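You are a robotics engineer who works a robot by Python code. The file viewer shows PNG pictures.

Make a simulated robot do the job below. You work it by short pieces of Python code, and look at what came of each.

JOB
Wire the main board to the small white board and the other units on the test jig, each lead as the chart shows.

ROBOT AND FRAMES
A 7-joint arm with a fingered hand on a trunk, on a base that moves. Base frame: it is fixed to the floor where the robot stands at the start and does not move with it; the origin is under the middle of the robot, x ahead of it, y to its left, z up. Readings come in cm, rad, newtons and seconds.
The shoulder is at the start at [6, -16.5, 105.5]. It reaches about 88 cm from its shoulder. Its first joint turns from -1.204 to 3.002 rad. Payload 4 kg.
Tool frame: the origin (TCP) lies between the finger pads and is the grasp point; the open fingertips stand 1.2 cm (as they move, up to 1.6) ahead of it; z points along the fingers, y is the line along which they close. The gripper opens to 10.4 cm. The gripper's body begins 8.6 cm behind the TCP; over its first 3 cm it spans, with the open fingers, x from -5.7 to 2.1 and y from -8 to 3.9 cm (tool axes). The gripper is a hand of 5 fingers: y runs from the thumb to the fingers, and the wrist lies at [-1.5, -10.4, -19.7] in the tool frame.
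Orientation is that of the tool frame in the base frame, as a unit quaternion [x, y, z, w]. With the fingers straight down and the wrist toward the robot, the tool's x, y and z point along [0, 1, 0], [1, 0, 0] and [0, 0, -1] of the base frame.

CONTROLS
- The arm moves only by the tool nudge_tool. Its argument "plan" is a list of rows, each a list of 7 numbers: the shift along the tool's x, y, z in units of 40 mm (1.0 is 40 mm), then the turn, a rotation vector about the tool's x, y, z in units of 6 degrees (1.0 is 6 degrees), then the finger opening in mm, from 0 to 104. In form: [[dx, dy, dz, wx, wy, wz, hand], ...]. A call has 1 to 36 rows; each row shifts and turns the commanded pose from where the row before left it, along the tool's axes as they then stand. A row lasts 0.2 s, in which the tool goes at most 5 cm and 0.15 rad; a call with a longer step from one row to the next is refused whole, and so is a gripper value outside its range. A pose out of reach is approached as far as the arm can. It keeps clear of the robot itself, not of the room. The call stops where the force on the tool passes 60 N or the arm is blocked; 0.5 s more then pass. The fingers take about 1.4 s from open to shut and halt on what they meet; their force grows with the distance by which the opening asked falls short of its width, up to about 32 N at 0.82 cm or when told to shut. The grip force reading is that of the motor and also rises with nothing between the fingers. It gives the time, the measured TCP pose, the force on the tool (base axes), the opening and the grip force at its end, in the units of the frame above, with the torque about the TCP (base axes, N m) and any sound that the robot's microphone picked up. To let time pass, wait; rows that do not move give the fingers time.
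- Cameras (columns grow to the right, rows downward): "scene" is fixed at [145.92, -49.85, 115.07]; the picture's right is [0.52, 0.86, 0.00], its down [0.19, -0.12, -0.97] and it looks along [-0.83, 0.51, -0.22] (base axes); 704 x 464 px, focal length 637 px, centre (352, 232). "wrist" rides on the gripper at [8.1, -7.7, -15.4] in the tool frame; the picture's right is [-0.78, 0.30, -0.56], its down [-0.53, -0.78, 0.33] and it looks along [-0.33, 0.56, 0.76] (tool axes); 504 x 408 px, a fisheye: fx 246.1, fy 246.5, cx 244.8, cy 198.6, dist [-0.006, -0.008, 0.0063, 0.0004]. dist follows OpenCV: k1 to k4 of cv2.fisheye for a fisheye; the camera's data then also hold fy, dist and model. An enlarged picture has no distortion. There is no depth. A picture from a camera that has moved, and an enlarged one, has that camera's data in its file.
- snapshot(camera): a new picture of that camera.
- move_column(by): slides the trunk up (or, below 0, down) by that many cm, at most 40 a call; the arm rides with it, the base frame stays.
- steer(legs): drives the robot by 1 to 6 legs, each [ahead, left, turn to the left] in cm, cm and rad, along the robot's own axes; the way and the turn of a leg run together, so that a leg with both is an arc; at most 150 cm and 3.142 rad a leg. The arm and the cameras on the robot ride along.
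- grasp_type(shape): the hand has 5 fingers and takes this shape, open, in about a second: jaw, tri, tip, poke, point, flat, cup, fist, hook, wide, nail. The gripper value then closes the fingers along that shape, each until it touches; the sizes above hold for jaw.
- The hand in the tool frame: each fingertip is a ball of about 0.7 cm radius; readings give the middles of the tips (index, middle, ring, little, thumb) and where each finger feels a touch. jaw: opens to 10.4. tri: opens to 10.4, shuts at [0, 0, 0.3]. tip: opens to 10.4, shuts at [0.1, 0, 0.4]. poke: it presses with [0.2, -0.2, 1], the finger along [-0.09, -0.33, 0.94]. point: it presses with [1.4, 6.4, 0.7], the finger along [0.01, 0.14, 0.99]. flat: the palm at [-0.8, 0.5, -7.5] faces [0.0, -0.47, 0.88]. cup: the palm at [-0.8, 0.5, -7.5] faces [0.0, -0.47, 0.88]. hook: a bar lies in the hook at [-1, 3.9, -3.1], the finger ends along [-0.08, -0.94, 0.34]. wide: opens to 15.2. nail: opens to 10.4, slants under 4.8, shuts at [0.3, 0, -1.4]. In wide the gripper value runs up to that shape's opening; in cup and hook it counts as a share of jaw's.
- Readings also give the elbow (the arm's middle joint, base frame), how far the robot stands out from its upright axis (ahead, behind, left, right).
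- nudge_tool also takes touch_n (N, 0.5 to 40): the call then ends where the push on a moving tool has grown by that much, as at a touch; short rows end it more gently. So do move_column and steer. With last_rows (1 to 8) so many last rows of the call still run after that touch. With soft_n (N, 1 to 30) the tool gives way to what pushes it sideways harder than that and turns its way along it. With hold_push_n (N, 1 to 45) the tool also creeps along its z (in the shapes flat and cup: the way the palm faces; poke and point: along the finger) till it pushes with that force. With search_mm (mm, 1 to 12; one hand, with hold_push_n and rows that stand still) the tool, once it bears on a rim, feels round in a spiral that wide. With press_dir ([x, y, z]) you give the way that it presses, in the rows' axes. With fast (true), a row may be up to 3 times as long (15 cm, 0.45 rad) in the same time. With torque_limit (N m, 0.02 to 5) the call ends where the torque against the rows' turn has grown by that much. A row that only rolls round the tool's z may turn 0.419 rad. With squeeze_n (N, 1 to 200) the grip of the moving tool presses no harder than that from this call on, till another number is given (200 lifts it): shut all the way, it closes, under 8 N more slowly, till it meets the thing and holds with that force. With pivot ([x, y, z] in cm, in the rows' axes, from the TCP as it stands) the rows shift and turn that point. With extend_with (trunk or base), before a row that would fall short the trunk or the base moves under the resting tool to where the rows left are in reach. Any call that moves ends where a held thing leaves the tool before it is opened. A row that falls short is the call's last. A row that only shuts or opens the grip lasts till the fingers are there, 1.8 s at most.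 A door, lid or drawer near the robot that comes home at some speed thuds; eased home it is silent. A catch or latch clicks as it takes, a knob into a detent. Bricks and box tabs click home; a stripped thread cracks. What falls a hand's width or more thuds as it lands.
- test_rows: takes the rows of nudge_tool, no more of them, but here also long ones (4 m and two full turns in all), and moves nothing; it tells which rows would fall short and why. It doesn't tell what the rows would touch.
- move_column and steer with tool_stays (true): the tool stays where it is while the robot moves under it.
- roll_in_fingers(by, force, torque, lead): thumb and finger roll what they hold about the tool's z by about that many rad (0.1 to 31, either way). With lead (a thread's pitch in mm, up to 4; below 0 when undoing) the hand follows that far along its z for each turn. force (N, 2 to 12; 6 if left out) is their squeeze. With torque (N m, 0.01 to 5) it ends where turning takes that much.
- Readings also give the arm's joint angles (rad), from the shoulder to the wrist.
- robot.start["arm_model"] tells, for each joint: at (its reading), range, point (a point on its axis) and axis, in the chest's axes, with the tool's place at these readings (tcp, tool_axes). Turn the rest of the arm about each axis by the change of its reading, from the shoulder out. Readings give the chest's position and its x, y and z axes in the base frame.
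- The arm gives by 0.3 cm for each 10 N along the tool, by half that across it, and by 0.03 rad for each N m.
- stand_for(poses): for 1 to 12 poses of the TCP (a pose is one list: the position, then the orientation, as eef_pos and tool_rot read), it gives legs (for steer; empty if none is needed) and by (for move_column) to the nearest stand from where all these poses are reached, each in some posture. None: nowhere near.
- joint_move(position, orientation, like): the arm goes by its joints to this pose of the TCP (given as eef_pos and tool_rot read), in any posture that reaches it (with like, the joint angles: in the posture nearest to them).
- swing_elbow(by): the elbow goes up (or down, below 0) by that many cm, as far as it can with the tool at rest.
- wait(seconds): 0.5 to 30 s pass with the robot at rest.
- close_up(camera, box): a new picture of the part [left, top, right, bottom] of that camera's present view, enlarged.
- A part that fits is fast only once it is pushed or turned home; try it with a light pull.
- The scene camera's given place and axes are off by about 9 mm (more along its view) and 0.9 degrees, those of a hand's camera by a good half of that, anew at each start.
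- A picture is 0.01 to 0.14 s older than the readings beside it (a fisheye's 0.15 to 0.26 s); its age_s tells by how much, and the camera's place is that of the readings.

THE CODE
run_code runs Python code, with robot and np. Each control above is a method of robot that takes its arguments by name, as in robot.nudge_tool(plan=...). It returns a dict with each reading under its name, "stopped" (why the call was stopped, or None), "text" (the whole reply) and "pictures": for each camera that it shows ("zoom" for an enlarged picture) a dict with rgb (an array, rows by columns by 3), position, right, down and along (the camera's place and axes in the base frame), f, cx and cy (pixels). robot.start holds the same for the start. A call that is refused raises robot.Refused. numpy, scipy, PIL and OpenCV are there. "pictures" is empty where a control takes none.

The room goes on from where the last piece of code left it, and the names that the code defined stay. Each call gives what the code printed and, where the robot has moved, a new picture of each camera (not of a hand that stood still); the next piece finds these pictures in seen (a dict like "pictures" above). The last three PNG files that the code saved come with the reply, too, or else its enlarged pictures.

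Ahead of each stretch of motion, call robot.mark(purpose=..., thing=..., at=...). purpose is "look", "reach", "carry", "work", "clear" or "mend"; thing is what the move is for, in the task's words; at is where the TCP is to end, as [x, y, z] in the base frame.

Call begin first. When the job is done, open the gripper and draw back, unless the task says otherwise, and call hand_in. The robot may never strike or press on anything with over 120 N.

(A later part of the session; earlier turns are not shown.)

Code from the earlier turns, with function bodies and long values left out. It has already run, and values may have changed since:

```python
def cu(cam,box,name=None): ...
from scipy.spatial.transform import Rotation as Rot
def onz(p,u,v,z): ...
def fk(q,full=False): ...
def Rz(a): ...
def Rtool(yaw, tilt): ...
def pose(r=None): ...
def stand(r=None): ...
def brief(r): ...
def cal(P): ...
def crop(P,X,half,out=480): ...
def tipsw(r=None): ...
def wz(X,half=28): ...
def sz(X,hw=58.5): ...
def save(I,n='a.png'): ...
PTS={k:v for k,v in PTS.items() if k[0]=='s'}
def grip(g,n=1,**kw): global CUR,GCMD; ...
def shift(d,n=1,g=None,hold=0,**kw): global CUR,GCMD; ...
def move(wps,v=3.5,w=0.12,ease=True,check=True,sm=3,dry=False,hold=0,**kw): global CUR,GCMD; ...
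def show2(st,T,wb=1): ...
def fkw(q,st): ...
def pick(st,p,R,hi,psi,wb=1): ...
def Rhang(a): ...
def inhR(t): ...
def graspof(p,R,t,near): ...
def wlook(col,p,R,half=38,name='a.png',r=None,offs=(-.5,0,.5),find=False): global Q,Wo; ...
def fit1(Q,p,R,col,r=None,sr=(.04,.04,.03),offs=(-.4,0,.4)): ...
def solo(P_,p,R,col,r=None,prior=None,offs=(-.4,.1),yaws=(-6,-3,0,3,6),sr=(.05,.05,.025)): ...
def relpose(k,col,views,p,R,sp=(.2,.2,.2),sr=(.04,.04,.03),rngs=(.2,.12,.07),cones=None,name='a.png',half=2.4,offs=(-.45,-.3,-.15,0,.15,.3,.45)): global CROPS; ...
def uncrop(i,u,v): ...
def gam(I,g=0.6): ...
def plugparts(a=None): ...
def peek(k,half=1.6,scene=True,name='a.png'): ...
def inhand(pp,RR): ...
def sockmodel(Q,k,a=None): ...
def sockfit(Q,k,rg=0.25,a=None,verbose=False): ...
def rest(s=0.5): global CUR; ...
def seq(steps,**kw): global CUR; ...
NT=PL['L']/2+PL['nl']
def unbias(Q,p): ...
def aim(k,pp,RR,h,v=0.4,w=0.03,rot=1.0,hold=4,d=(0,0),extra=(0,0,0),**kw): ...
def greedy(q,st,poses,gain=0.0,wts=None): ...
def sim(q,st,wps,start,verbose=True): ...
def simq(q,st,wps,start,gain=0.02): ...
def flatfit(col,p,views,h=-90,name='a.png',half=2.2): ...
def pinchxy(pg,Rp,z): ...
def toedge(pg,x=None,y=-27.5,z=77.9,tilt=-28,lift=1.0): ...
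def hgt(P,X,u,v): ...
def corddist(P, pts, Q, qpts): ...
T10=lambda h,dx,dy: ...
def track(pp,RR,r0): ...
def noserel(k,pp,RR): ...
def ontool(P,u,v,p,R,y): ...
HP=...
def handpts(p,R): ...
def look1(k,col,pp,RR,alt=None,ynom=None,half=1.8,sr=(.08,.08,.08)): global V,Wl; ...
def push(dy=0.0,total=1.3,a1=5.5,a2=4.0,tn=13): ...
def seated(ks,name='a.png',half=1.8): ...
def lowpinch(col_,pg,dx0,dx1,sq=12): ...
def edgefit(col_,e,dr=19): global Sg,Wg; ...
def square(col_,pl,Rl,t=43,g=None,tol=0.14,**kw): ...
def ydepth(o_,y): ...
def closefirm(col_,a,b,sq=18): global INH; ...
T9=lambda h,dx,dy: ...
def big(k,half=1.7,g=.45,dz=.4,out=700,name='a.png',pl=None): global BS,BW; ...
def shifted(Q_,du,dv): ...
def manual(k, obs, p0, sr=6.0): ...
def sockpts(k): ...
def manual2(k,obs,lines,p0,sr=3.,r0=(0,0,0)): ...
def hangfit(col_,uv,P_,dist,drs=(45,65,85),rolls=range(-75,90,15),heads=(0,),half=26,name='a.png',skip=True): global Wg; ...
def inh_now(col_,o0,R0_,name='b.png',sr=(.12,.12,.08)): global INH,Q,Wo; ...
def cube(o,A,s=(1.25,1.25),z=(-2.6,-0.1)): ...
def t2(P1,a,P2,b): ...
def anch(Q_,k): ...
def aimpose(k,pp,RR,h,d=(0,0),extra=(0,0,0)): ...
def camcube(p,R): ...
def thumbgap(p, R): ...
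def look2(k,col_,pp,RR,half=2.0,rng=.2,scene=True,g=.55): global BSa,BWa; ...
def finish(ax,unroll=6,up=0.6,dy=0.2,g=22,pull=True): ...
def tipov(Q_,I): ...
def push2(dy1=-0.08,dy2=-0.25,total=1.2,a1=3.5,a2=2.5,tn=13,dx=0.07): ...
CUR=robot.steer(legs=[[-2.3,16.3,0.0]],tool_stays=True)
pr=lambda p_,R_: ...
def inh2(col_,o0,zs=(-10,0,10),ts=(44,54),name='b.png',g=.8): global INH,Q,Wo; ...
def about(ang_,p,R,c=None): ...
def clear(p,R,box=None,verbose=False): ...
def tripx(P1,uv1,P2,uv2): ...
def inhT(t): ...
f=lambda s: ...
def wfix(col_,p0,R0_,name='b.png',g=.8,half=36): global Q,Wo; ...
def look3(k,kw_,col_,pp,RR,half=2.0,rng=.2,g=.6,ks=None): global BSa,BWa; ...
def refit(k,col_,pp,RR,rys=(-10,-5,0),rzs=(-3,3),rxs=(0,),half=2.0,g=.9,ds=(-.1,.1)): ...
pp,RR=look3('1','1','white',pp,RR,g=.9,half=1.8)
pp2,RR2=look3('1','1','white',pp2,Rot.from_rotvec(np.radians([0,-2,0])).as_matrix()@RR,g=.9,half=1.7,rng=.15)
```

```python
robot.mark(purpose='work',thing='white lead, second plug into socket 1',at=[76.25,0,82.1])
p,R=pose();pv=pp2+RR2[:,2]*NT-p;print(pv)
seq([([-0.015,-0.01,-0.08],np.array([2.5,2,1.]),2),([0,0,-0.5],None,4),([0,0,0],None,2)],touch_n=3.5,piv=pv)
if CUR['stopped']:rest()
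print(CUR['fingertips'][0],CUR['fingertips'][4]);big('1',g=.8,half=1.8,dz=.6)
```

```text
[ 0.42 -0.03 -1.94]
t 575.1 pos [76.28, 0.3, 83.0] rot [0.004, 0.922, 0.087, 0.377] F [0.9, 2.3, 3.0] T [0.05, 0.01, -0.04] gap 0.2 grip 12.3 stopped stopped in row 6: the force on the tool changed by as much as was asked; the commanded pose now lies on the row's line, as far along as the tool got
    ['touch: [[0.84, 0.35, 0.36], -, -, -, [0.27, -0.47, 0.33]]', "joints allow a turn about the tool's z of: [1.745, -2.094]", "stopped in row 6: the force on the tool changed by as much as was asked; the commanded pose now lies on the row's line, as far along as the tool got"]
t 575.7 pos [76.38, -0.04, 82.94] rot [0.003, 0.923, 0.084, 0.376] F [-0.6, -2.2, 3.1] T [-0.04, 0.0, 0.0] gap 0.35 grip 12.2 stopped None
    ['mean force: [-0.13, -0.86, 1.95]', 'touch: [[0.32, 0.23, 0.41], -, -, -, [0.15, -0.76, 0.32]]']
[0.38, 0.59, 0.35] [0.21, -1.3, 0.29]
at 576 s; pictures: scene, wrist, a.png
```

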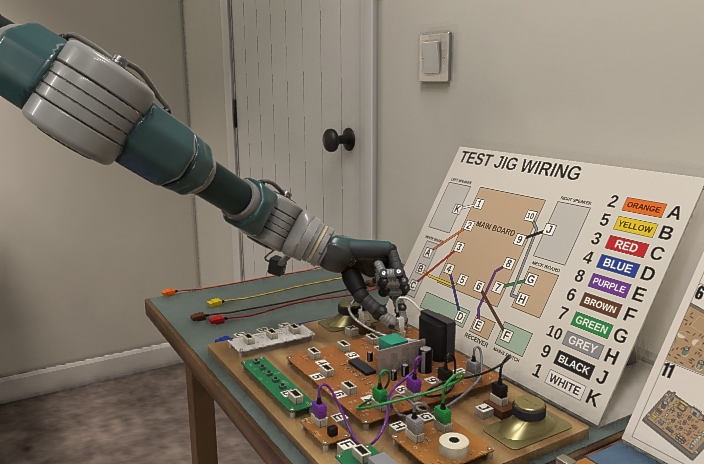

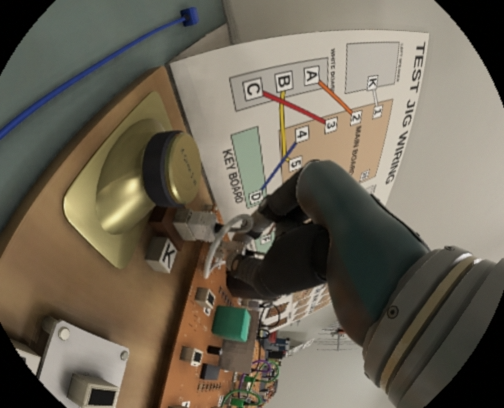

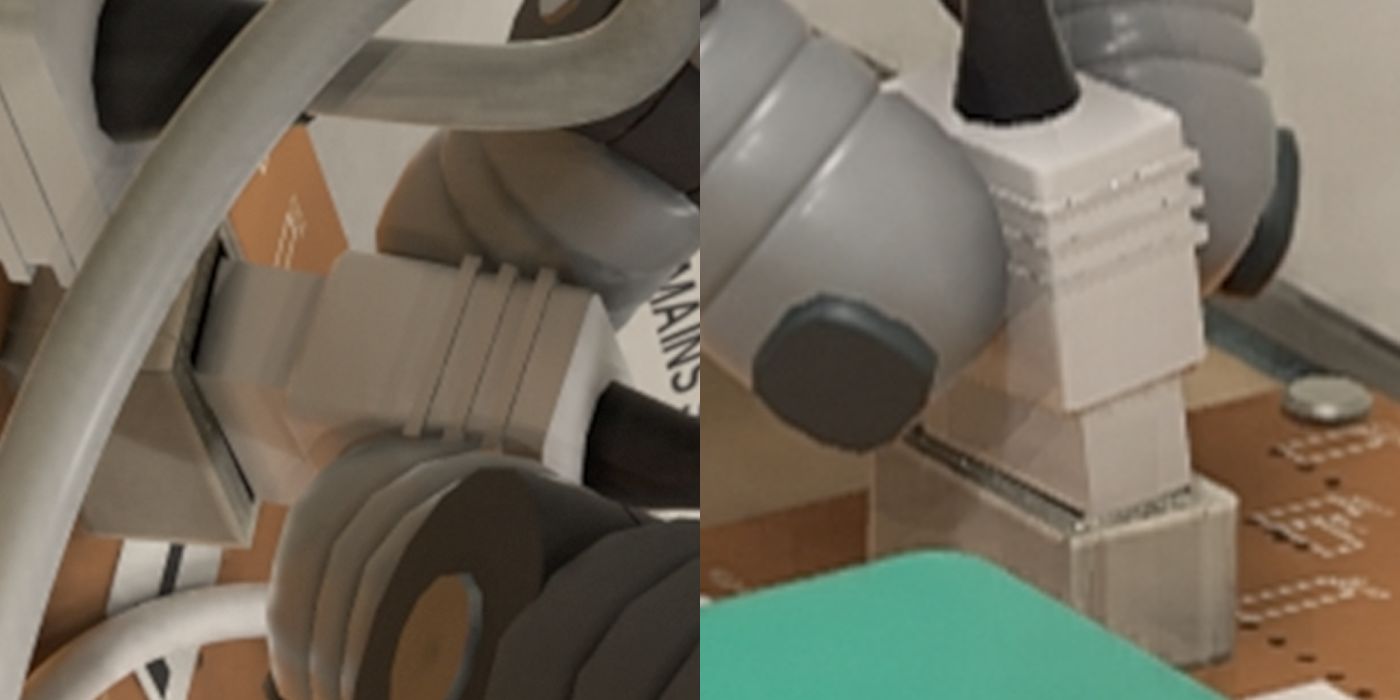

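```python
grip(0,n=3,squeeze_n=8)
print(CUR['fingertips'][0],CUR['fingertips'][4]);big('1',g=.8,half=1.8,dz=.6)
```

```text
t 576.7 pos [76.2, -0.08, 82.87] rot [0.002, 0.923, 0.083, 0.376] F [-1.7, -2.7, 0.9] T [-0.05, 0.01, 0.01] gap 0.23 grip 8.4 stopped None
    ['mean force: [0.39, -1.08, 2.31]', 'touch: [[0.17, 0.12, 0.4], -, -, -, [0.1, -0.82, 0.32]]', "joints allow a turn about the tool's z of: [1.745, -2.094]"]
[0.19, 0.54, 0.45] [0.11, -1.28, 0.29]
at 577 s; pictures: scene, wrist, a.png
```

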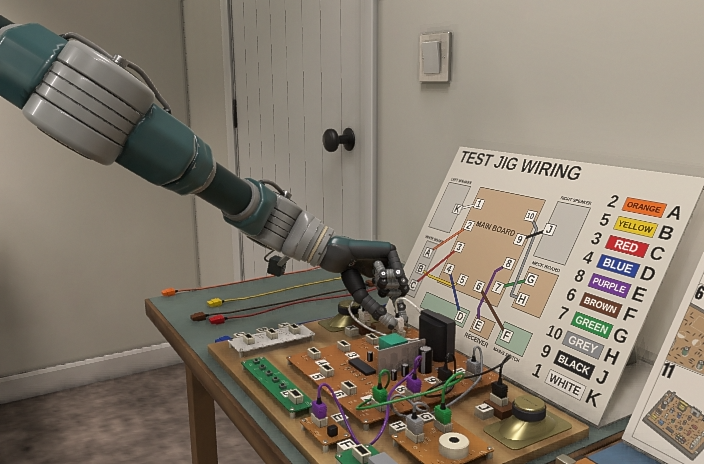

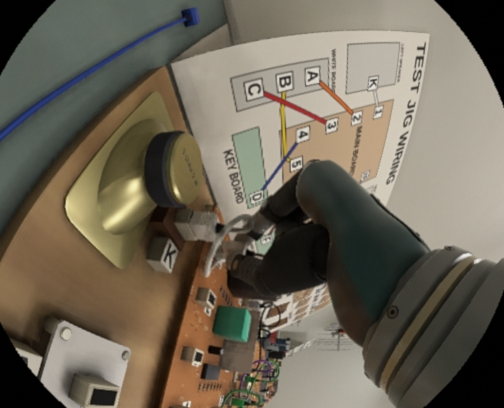

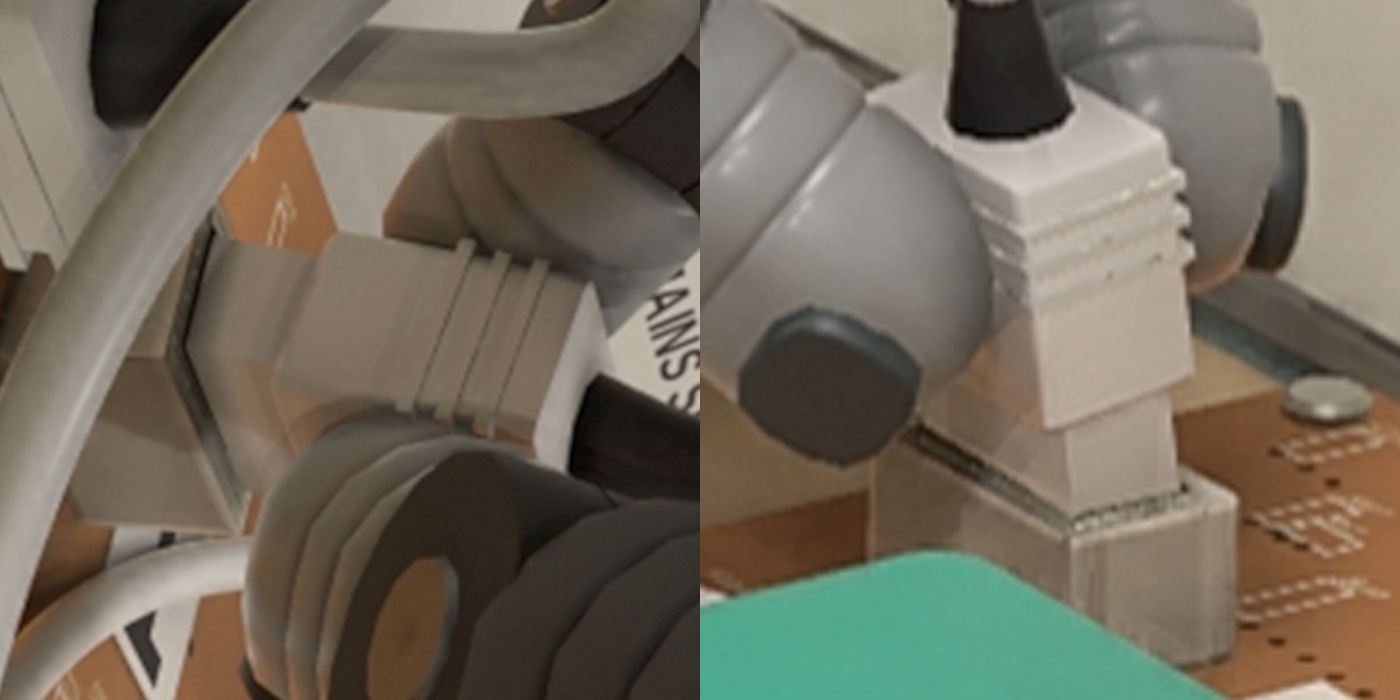

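```python
seq([([-0.02,0.2,-0.4],None,4),([-0.1,0.0,-0.6],None,4),([0,0,0],None,3)],touch_n=12)
if CUR['stopped']:rest()
print(CUR['fingertips'][0],CUR['fingertips'][4]);big('1',g=.8,half=1.8,dz=.6)
```

```text
t 579.1 pos [76.1, 0.26, 82.23] rot [0.004, 0.922, 0.084, 0.378] F [0.0, -4.2, 8.9] T [-0.05, -0.01, -0.03] gap 0.27 grip 8.1 stopped None
    ['mean force: [-0.61, -3.94, 7.87]', 'touch: [[0.07, 0.19, 0.32], -, -, -, [0.02, -0.83, 0.33]]', "joints allow a turn about the tool's z of: [1.571, -2.094]"]
[0.07, 0.57, 0.42] [0.04, -1.31, 0.28]
at 579 s; pictures: scene, wrist, a.png
```

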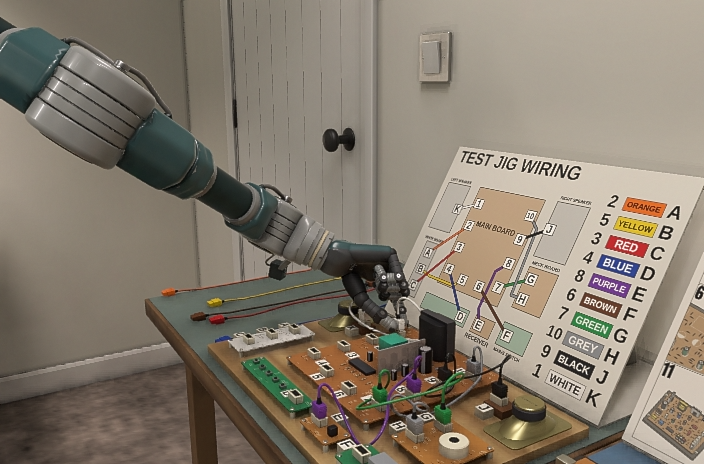

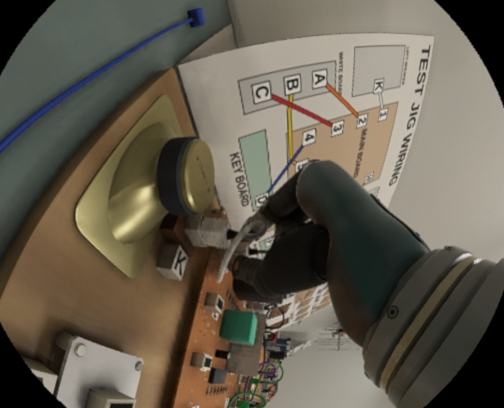

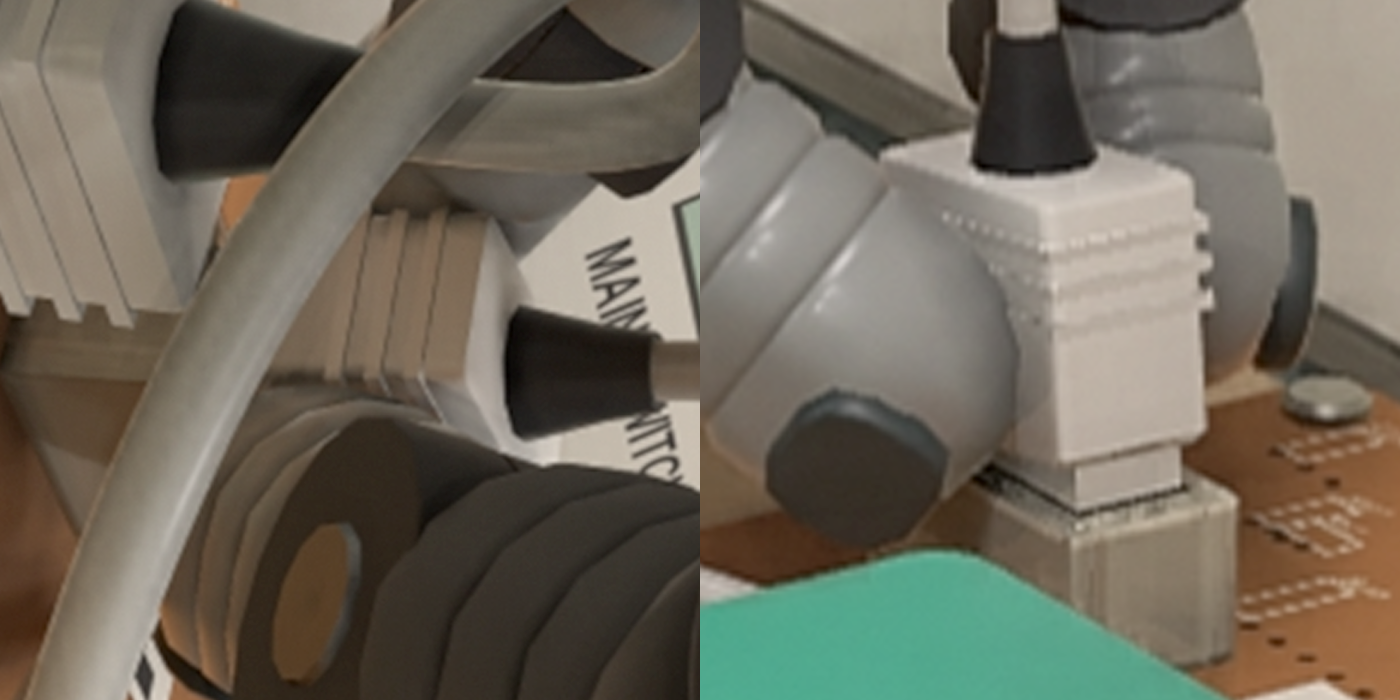

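```python
seq([([0.17,-0.13,-0.12],None,3),([0.03,0,-0.25],None,3),([0,0,0],None,3)],touch_n=9,squeeze_n=11)
if CUR['stopped']:rest()
print(CUR['fingertips'][0],CUR['fingertips'][4]);big('1',g=.8,half=1.8,dz=.6)
```

```text
t 581.1 pos [76.19, 0.12, 81.99] rot [0.004, 0.923, 0.086, 0.376] F [-1.2, -3.7, 10.2] T [-0.08, 0.01, -0.01] gap 0.41 grip 10.7 stopped None
    ['mean force: [-1.56, -3.48, 9.99]', 'touch: [[0.08, 0.31, 0.46], -, -, -, [-0.1, -0.75, 0.34]]', "joints allow a turn about the tool's z of: [1.571, -2.094]", 'heard: snap']
[0.06, 0.72, 0.44] [0.02, -1.22, 0.34]
at 581 s; pictures: scene, wrist, a.png
```

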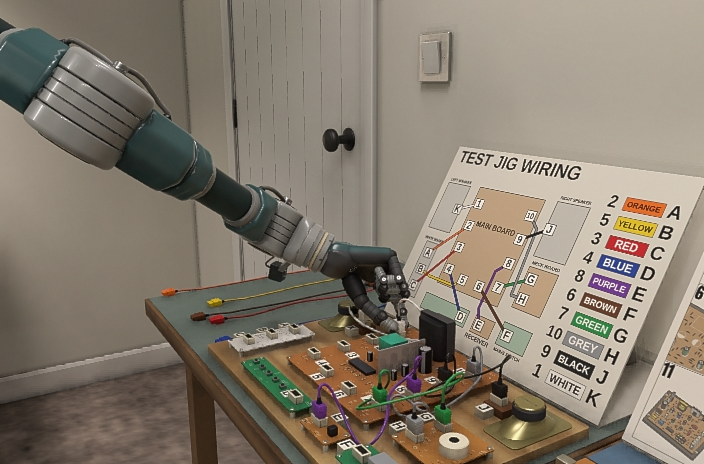

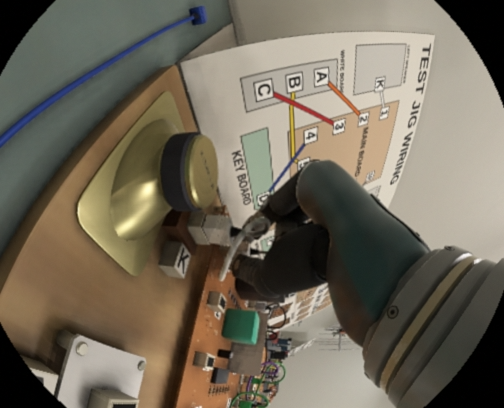

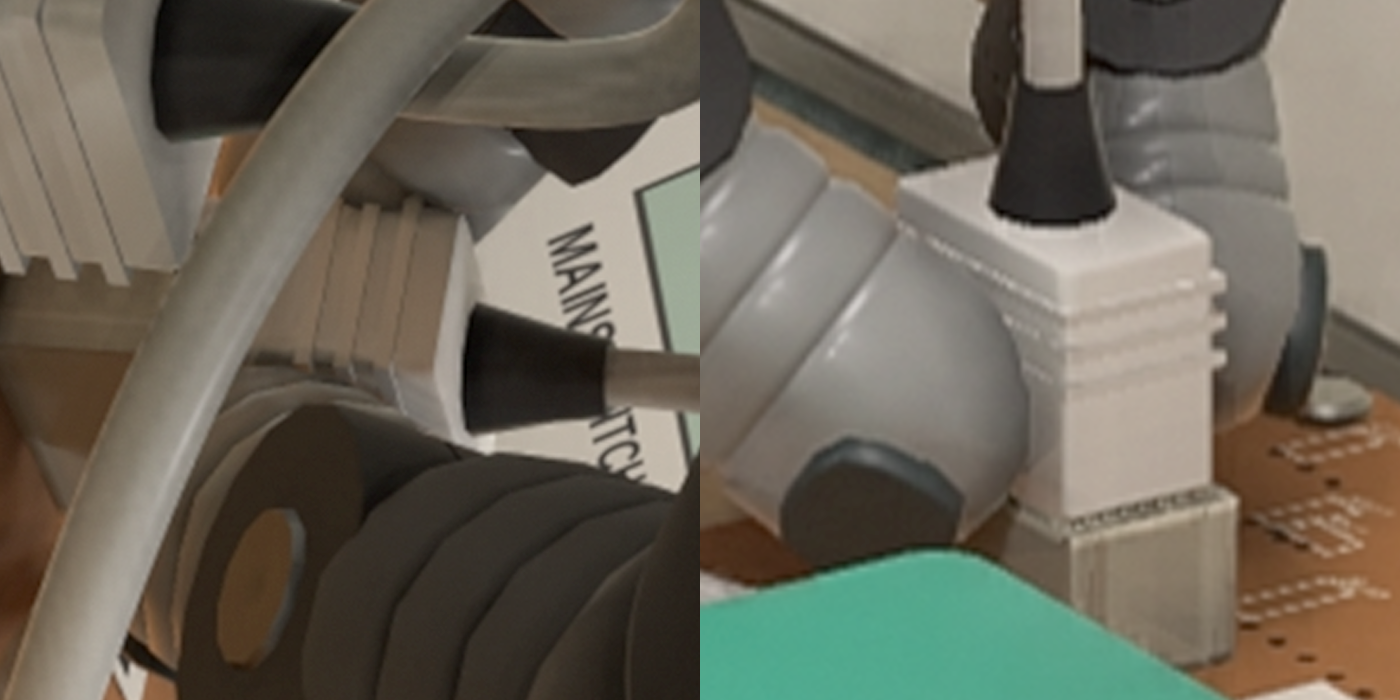

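```python
seq([([-0.05,-0.15,0.55],None,4),([0,0,0],None,3)])
f_=CUR['mean force'][2]
if f_>-1.2:shift([0,0,min(0.3,(f_+2.0)/20)],n=1,hold=3)
print('pull',CUR['mean force']);grip(18)
robot.mark(purpose='clear',thing='white plug in socket 1',at=[71,-3,93])
p,R=pose();move([(p-R[:,2]*1.2+[0,0,1.5],R,20),(p+[-2.5,-0.8,6],R,20),(p+[-5,-3.5,11],R,20)],v=1.6,sm=2);print(CUR['joint angles'])
seated(['1','K'],name='a.png');cu('scene',[290,280,450,385],'b.png')
pg=np.array([35.15,-21.0,78.45]);Sg=cal(sz(pg));print(flatfit('orange',pg,[Sg],name='c.png'))
```

```text
t 582.8 pos [76.31, -0.15, 82.1] rot [0.002, 0.923, 0.085, 0.375] F [0.8, 0.5, 1.8] T [-0.01, 0.01, 0.02] gap 0.4 grip 11.3 stopped None
    ['mean force: [-0.06, 1.37, 1.29]', 'touch: [[0.11, 0.32, 0.42], -, -, -, [0.24, -0.62, 0.27]]', "joints allow a turn about the tool's z of: [1.745, -2.094]"]
t 583.7 pos [76.34, -0.17, 82.13] rot [0.002, 0.923, 0.085, 0.375] F [-1.2, -0.3, -0.6] T [0.0, 0.04, 0.07] gap 0.41 grip 11.1 stopped None
    ['mean force: [-0.63, 0.97, -1.31]', 'touch: [[0.03, 0.33, 0.32], -, -, -, [0.16, -0.55, 0.29]]', "joints allow a turn about the tool's z of: [1.745, -2.094]"]
pull [-0.63, 0.97, -1.31]
t 585.2 pos [76.38, 0.02, 82.19] rot [0.003, 0.923, 0.084, 0.375] F [0.4, -0.7, -0.7] T [0.0, 0.02, 0.02] gap 1.85 grip 0.0 stopped None
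    ['mean force: [-0.24, 0.39, -0.38]', "joints allow a turn about the tool's z of: [1.745, -2.094]"]
t 587.5 pos [71.18, -3.63, 93.21] rot [0.003, 0.923, 0.084, 0.375] F [0.4, 0.1, -0.6] T [0.02, -0.02, -0.01] gap 1.98 grip 0.1 stopped None
    ["joints allow a turn about the tool's z of: [3.142, -3.84]"]
[0.949, 1.058, -1.419, 1.798, 0.035, -1.292, 0.878]
best inliers 116
orange [ 35.18 -21.03  78.43] droop 0.7 head 1.2 roll -0.5
(array([ 35.18, -21.03,  78.43]), array([[ 1.  ,  0.01,  0.02],
       [ 0.02, -0.01, -1.  ],
       [-0.01,  1.  , -0.01]]))
at 588 s; pictures: scene, wrist, a.png, b.png, c.png
```

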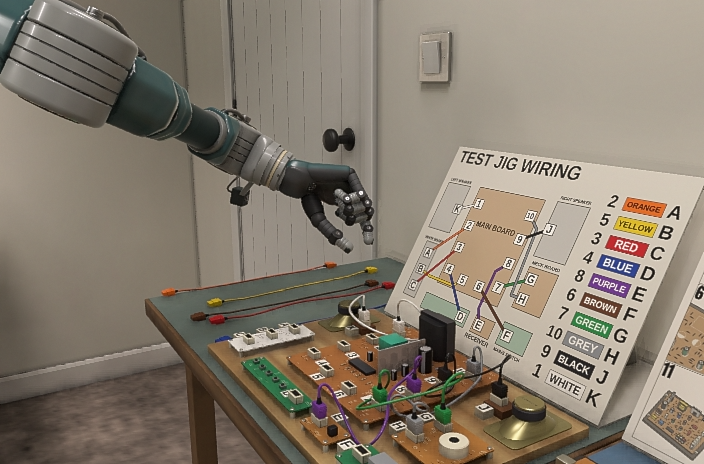

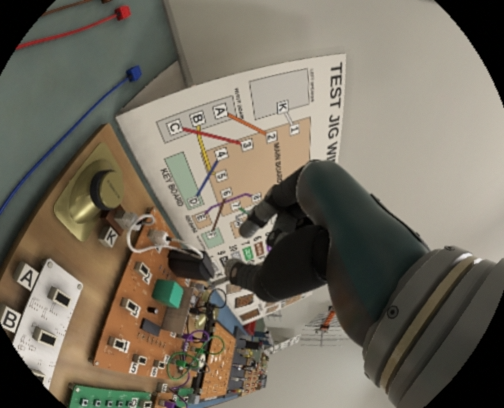

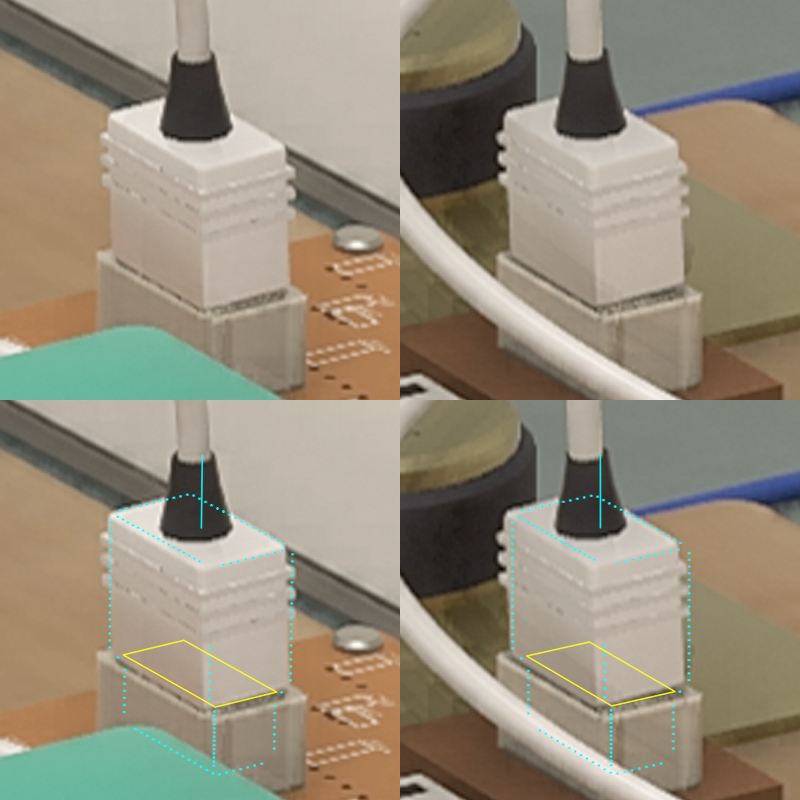

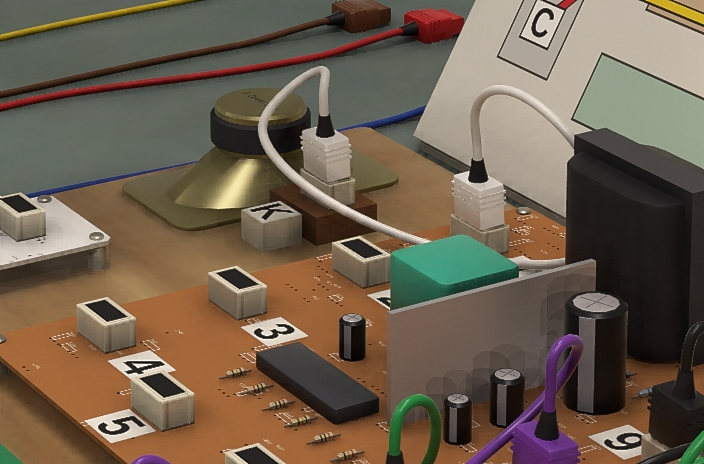

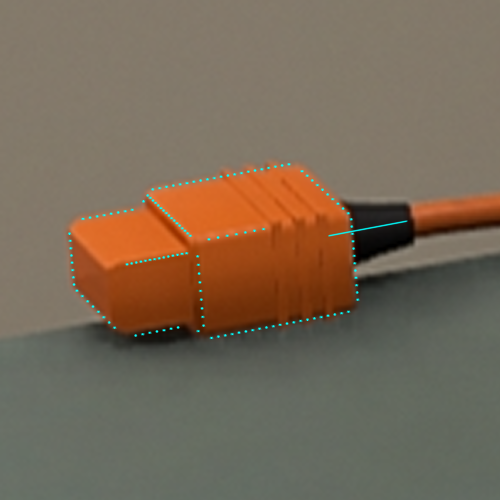

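```python
pg=np.array([35.18,-21.03,78.43]);Rp=Rtool(180,-37);hv=pinchxy(pg,Rp,81.3);ph=np.array([37,-20.5,90.]);Rh=Rtool(180,-33)
st=stand();show2(st,{'ph':(ph,Rh),'hv':(hv,Rp),'edge':(np.array([38,-27.3,77.7]),Rtool(180,-29)),'lift':(np.array([38,-2,110.]),Rtool(180,3))})
def toworld(st,pc,Rc):
    Rb=Rz(np.radians(st[2]));return Rb@pc+[st[0],st[1],st[3]],Rb@Rc
qa=np.array(CUR['joint angles'])
for psi in (70,90):
    qb=pick(st,ph,Rh,False,psi)[0];print(psi,qb.round(2))
    for s in np.linspace(0,1,7):
        p_,R_=toworld(st,*fk(qa+(qb-qa)*s));print('   ',p_.round(1),'wrist',(p_+R_@np.array(HP['wrist'])).round(1),'cam',(p_+R_@np.array(HP['cam'])).round(1))
```

```text
stand [ 34.4 -61.   90.2 127.6]
    ph | ..0123456675310.... | ...................
    hv | .01234567875310.... | ...................
  edge | 01234567787531..... | ...................
  lift | .01234567775320.... | ...................
70 [ 0.88  0.61 -1.18  1.47 -1.28  1.39  2.43]
    [71.5 -3.6 93.6] wrist [ 59.4 -17.1 106.7] cam [ 55.4 -13.   97.5]
    [59.9  4.  95.5] wrist [ 57.6 -15.3 106.5] cam [ 49.7 -11.4 100.2]
    [47.4  5.2 97.8] wrist [ 55.7 -13.7 106.4] cam [ 45.5 -13.  102.5]
    [37.4  0.8 98.1] wrist [ 53.7 -12.2 106.2] cam [ 43.8 -16.1 104. ]
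    [32.1 -6.8 96. ] wrist [ 51.6 -10.8 106.1] cam [ 44.1 -18.5 104.9]
    [ 32.4 -14.6  92.6] wrist [ 49.6  -9.6 105.9] cam [ 44.9 -19.4 106. ]
    [ 37.1 -20.5  90. ] wrist [ 47.5  -8.5 105.8] cam [ 44.8 -18.9 107.3]
90 [ 1.16  0.65 -1.61  1.47 -0.99  1.18  2.32]
    [71.5 -3.6 93.6] wrist [ 59.4 -17.1 106.7] cam [ 55.4 -13.   97.5]
    [60.8  3.2 94.5] wrist [ 57.7 -15.5 106.2] cam [ 50.1 -11.7  99.4]
    [49.1  4.8 95.6] wrist [ 55.8 -13.9 105.9] cam [ 46.  -13.1 101.4]
    [39.1  1.  95.7] wrist [ 53.8 -12.4 105.7] cam [ 43.9 -15.9 102.9]
    [33.3 -6.2 94.1] wrist [ 51.8 -11.  105.6] cam [ 43.9 -18.3 104.1]
    [ 32.8 -14.1  91.7] wrist [ 49.7  -9.7 105.6] cam [ 44.6 -19.3 105.6]
    [ 37.1 -20.5  90.1] wrist [ 47.5  -8.5 105.8] cam [ 44.8 -18.9 107.4]
at 588 s; pictures: none, as the robot has not moved
```

```python
robot.mark(purpose='reach',thing='orange lead, front plug',at=[float(x) for x in pinchxy(pg,Rp,79.2)])
p,R=pose();move([([63,-11,96],Rtool(112,30),22)],v=3,ease=False)
print(CUR['joint angles']);qb=pick(stand(),ph,Rh,False,80)[0]
CUR=robot.joint_move(position=[float(x) for x in ph],orientation=[float(x) for x in Rot.from_matrix(Rh).as_quat()],like=[float(x) for x in qb]);brief(CUR);print(CUR['joint angles'])
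move([([hv[0],hv[1],84.5],Rp,22),(hv,Rp,22)],v=2.2,sm=3,hold=1)
Wg=cal(wz(pg,34));Sg=cal(sz(pg));pl,Rl=flatfit('orange',pg,[Wg,Sg],half=3.5);print(tipsw())
```

```text
t 588.9 pos [63.29, -10.97, 96.01] rot [-0.186, 0.947, 0.052, 0.255] F [0.5, -0.2, -0.7] T [-0.03, 0.01, -0.04] gap 2.19 grip 0.0 stopped None
    ["joints allow a turn about the tool's z of: [1.222, -3.84]"]
[1.007, 1.267, -1.412, 2.143, 0.389, -1.08, 0.648]
t 592.4 pos [37.06, -20.6, 90.01] rot [-0.677, 0.679, -0.2, -0.202] F [-0.2, 0.0, -0.4] T [0.0, 0.0, 0.0] gap 2.2 grip 0.2 stopped None
[1.026, 0.653, -1.408, 1.48, -1.124, 1.269, 2.379]
t 594.5 pos [35.11, -20.7, 81.3] rot [0.672, -0.669, 0.227, 0.223] F [-0.3, 0.7, -0.3] T [0.01, -0.01, -0.03] gap 2.2 grip 0.1 stopped None
    ["joints allow a turn about the tool's z of: [0.524, -0.873]"]
best inliers 161
orange [ 35.33 -21.08  78.47] droop 0.3 head -0.6 roll -0.5
(array([ 33.31, -21.02,  81.09]), array([ 37.04, -20.89,  81.11]))
at 594 s; pictures: scene, wrist, a.png
```

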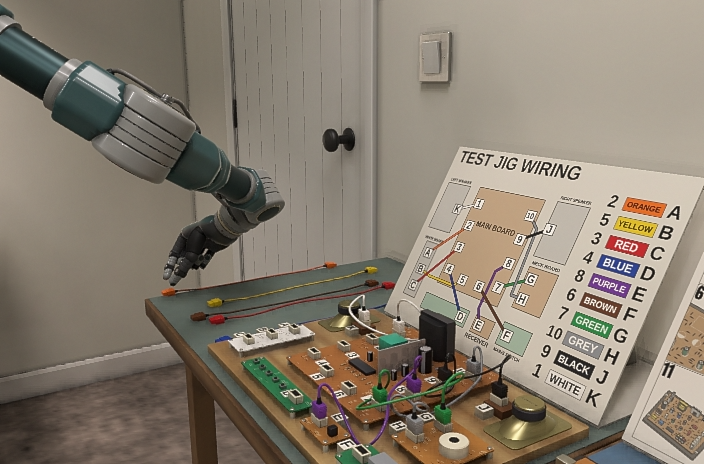

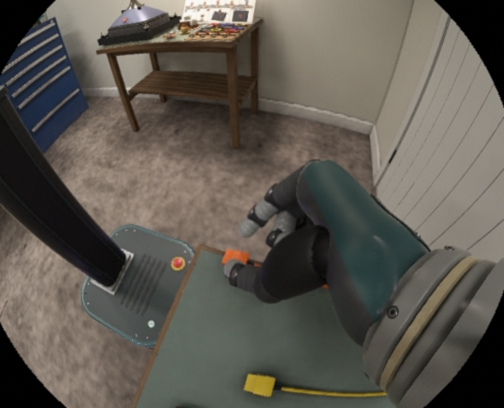

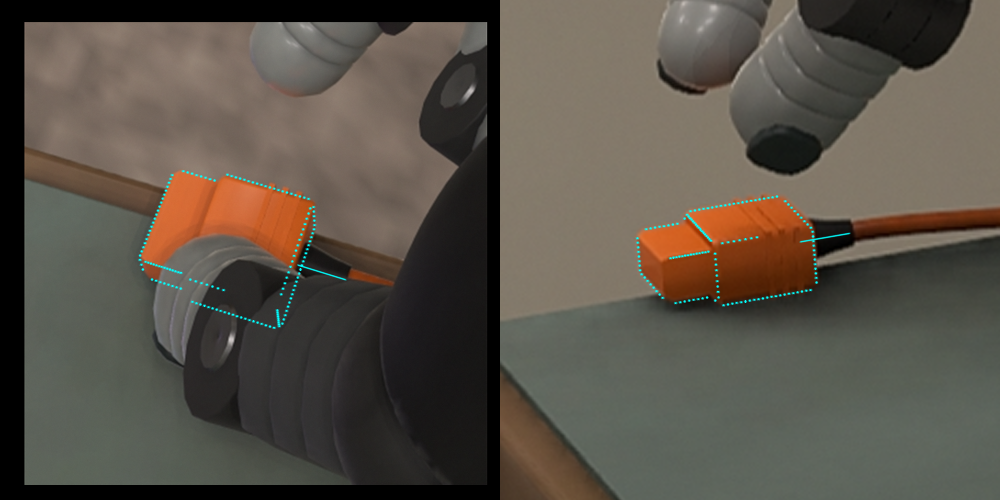

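```python
pg=pl.copy();i_,t_=tipsw()
lowpinch('orange',pg,pg[0]-(i_[0]+t_[0])/2+0.08,0,sq=8)
t=np.array(CUR['fingertips'])
if 2.2<t[0][1]-t[4][1]<3.1:
    robot.mark(purpose='carry',thing='orange lead, front plug to the table edge for a square grip',at=[37.5,-27.2,78.8])
    e,Re_=toedge(pg,x=37.5);print(CUR['fingertips'][0],CUR['fingertips'][4])
    save(np.hstack([gam(crop(cal(f(e)),e,3,500)['rgb'],.9) for f in (wz,sz)]),'b.png')
```

```text
t 596.0 pos [35.32, -20.81, 79.26] rot [0.671, -0.669, 0.228, 0.224] F [-0.5, 0.7, 2.5] T [0.03, -0.05, 0.01] gap 2.2 grip 0.1 stopped None
    ['touch: [-, -, -, -, [-0.5, -2.01, 1.14]]', "joints allow a turn about the tool's z of: [0.524, -0.698]"]
(array([ 33.52, -21.13,  79.05]), array([ 37.25, -21.  ,  79.07]))
t 597.3 pos [35.34, -20.83, 79.24] rot [0.671, -0.669, 0.228, 0.224] F [1.1, 0.1, 0.3] T [-0.02, 0.02, 0.0] gap 1.23 grip 3.7 stopped None
    ['mean force: [0.68, 0.22, 1.68]', 'touch: [[0.11, 0.76, 0.34], -, -, -, [-0.18, -1.09, 0.68]]', "joints allow a turn about the tool's z of: [0.524, -0.698]"]
[0.07, 1.15, 0.39] [0.15, -1.5, 0.29]
t 599.5 pos [37.43, -27.27, 78.49] rot [0.687, -0.686, 0.17, 0.172] F [-0.3, -0.1, -0.2] T [-0.01, -0.01, 0.04] gap 1.22 grip 3.6 stopped None
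    ['mean force: [-0.31, 0.18, 0.31]', 'touch: [[0.09, 0.69, 0.42], -, -, -, [-0.04, -0.87, 0.37]]', "joints allow a turn about the tool's z of: [0.349, -5.585]"]
[0.07, 1.15, 0.39] [0.0, -1.49, 0.27]
at 600 s; pictures: scene, wrist, a.png, b.png
```

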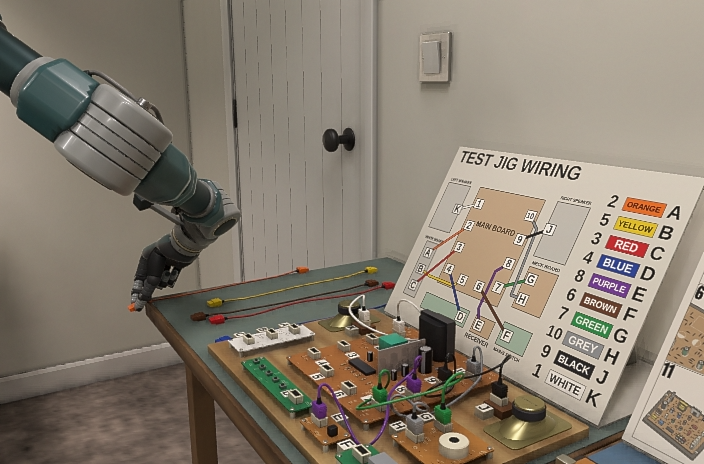

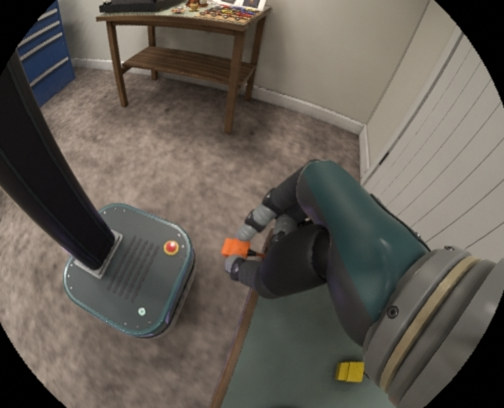

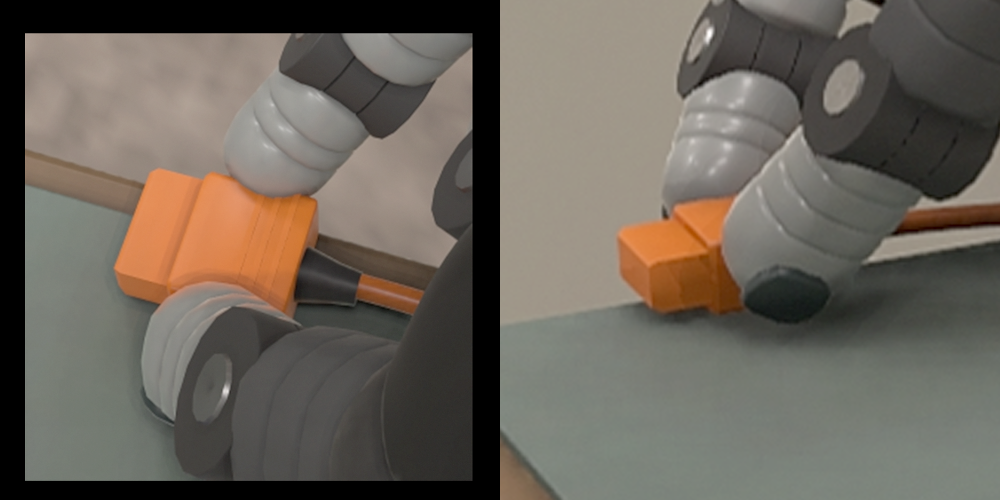

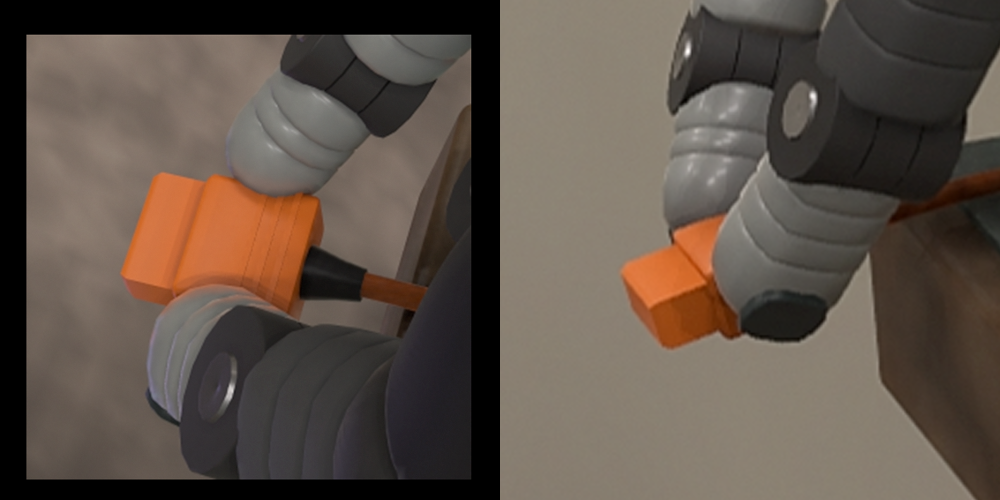

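```python
robot.mark(purpose='reach',thing='orange lead, front plug (square grip)',at=[37.5,-27.3,77.7])
grip(26);rest()
pl,Rl=edgefit('orange',e+[0,0,-.5])
a,b,o_,Ri_=wfix('orange',pl,Rl,name='c.png')
print('rear',onz(cal(seen['scene']),303,269,78.43));cu('scene',[270,250,350,303],'b.png')
gp,gR,_=graspof(a,b,44.5,pose()[1]);print(gp,clear(gp,gR))
```

```text
t 601.0 pos [37.42, -27.28, 78.51] rot [0.687, -0.686, 0.17, 0.172] F [0.0, -0.6, -0.2] T [-0.01, 0.0, -0.01] gap 2.46 grip 0.0 stopped None
    ['mean force: [0.04, 0.11, 0.02]', "joints allow a turn about the tool's z of: [0.349, -5.585]"]
t 601.5 pos [37.42, -27.28, 78.51] rot [0.687, -0.686, 0.17, 0.172] F [-0.1, 0.4, 0.1] T [-0.01, 0.01, -0.01] gap 2.5 grip 0.2 stopped None
    ['mean force: [-0.01, 0.19, -0.22]']
best inliers 164
[ 37.65 -27.44  77.54] droop 18.3 head 4.8 roll -1.6
best inliers 97
[ 37.64 -27.45  77.54] in tool [-0.38 -0.22  0.99] axes [[-0.09, -1.0, -0.02], [0.7, -0.05, -0.71], [0.7, -0.08, 0.71]]
rear [34.81  5.84 78.43]
[ 37.57 -27.2   77.94] [(np.float64(0.65), 'litlow'), (np.float64(0.8), 'ringlow'), (np.float64(0.82), 'litlow2')]
at 602 s; pictures: scene, wrist, a.png, c.png, b.png
```

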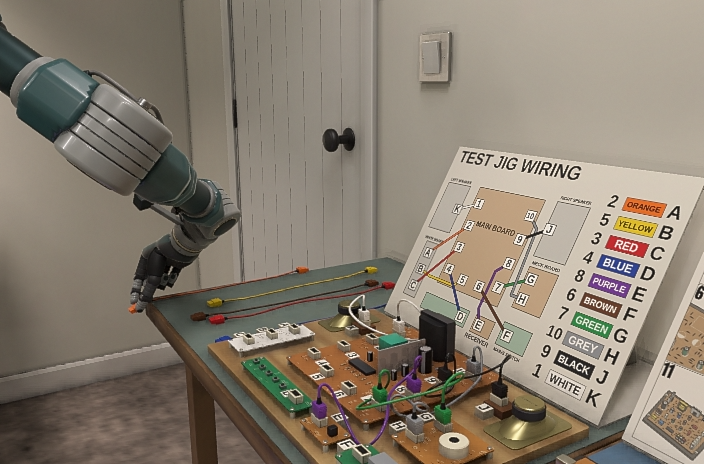

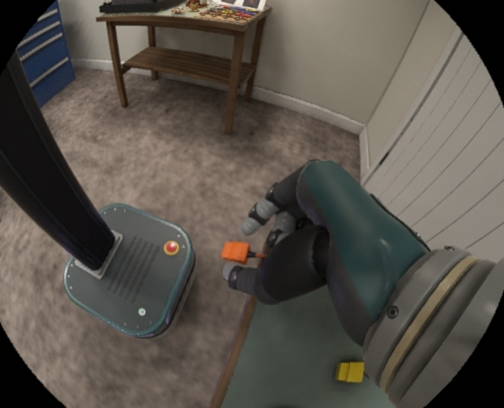

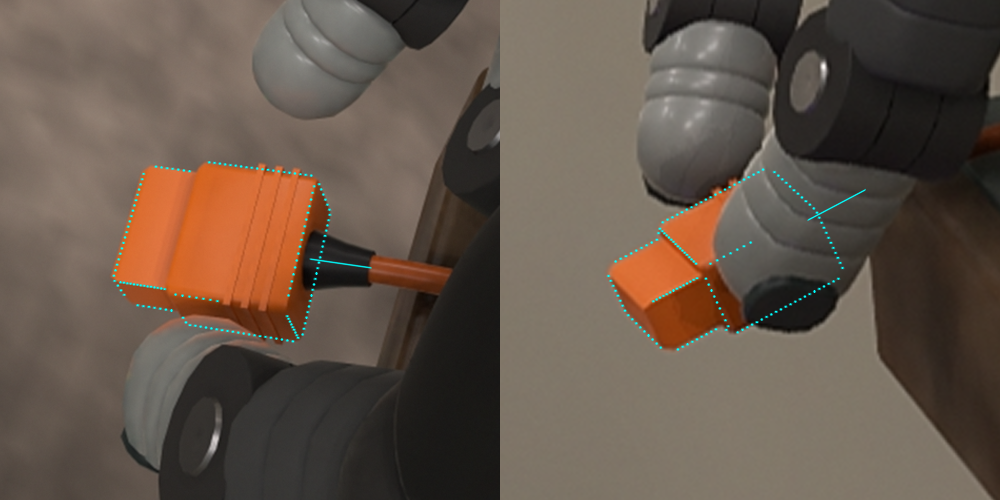

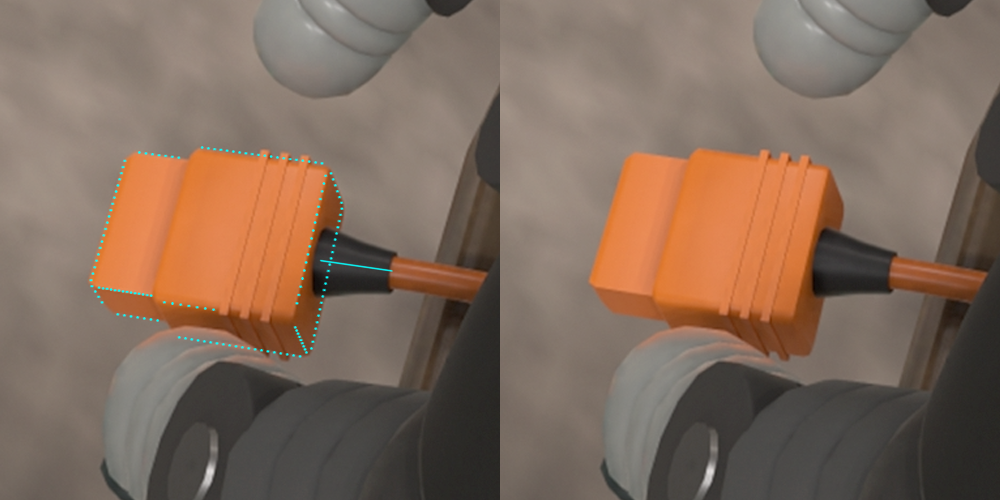

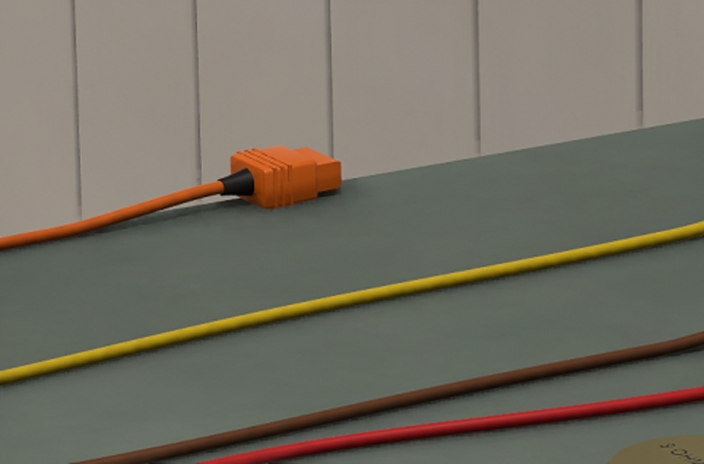

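```python
s=robot.snapshot(camera='scene')['pictures']['scene'];w=robot.snapshot(camera='wrist')['pictures']['wrist']
save(s['rgb'],'a.png');save(w['rgb'],'b.png')
print(a,b,gp,gR,pose())
```

```text
[ 37.64 -27.45  77.54] [[ 1.    0.05  0.08]
 [ 0.09 -0.29 -0.95]
 [-0.03  0.96 -0.29]] [ 37.57 -27.2   77.94] [[ 0.09 -1.    0.02]
 [-0.87 -0.09 -0.48]
 [ 0.48  0.03 -0.88]] (array([ 37.42, -27.28,  78.51]), array([[ 0.  , -1.  , -0.  ],
       [-0.88, -0.  , -0.47],
       [ 0.47,  0.  , -0.88]]))
at 602 s; pictures: a.png, b.png
```

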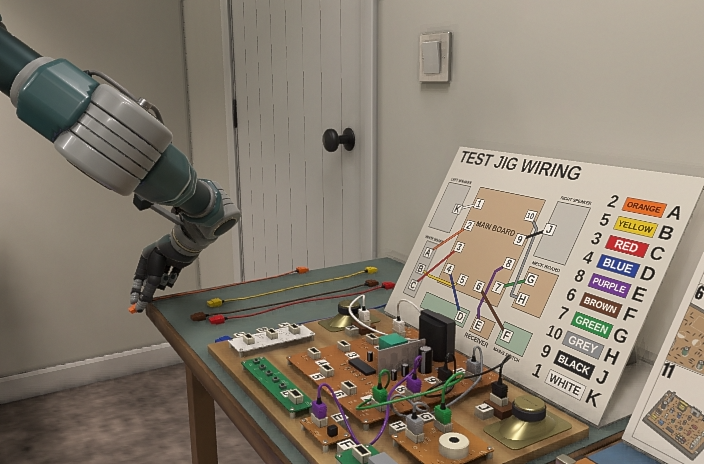

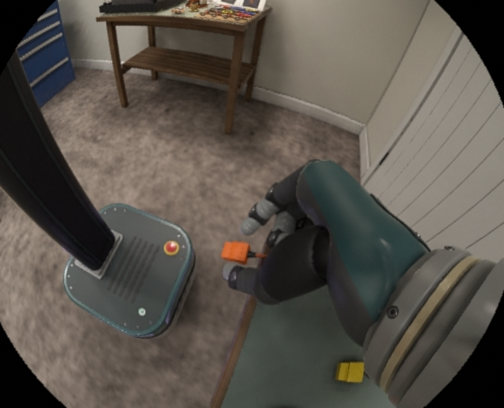

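```python
p=cu('scene',[400,180,700,400],'a.png');p=cu('scene',[400,210,520,320],'b.png')
```

```text
at 602 s; pictures: a.png, b.png
```

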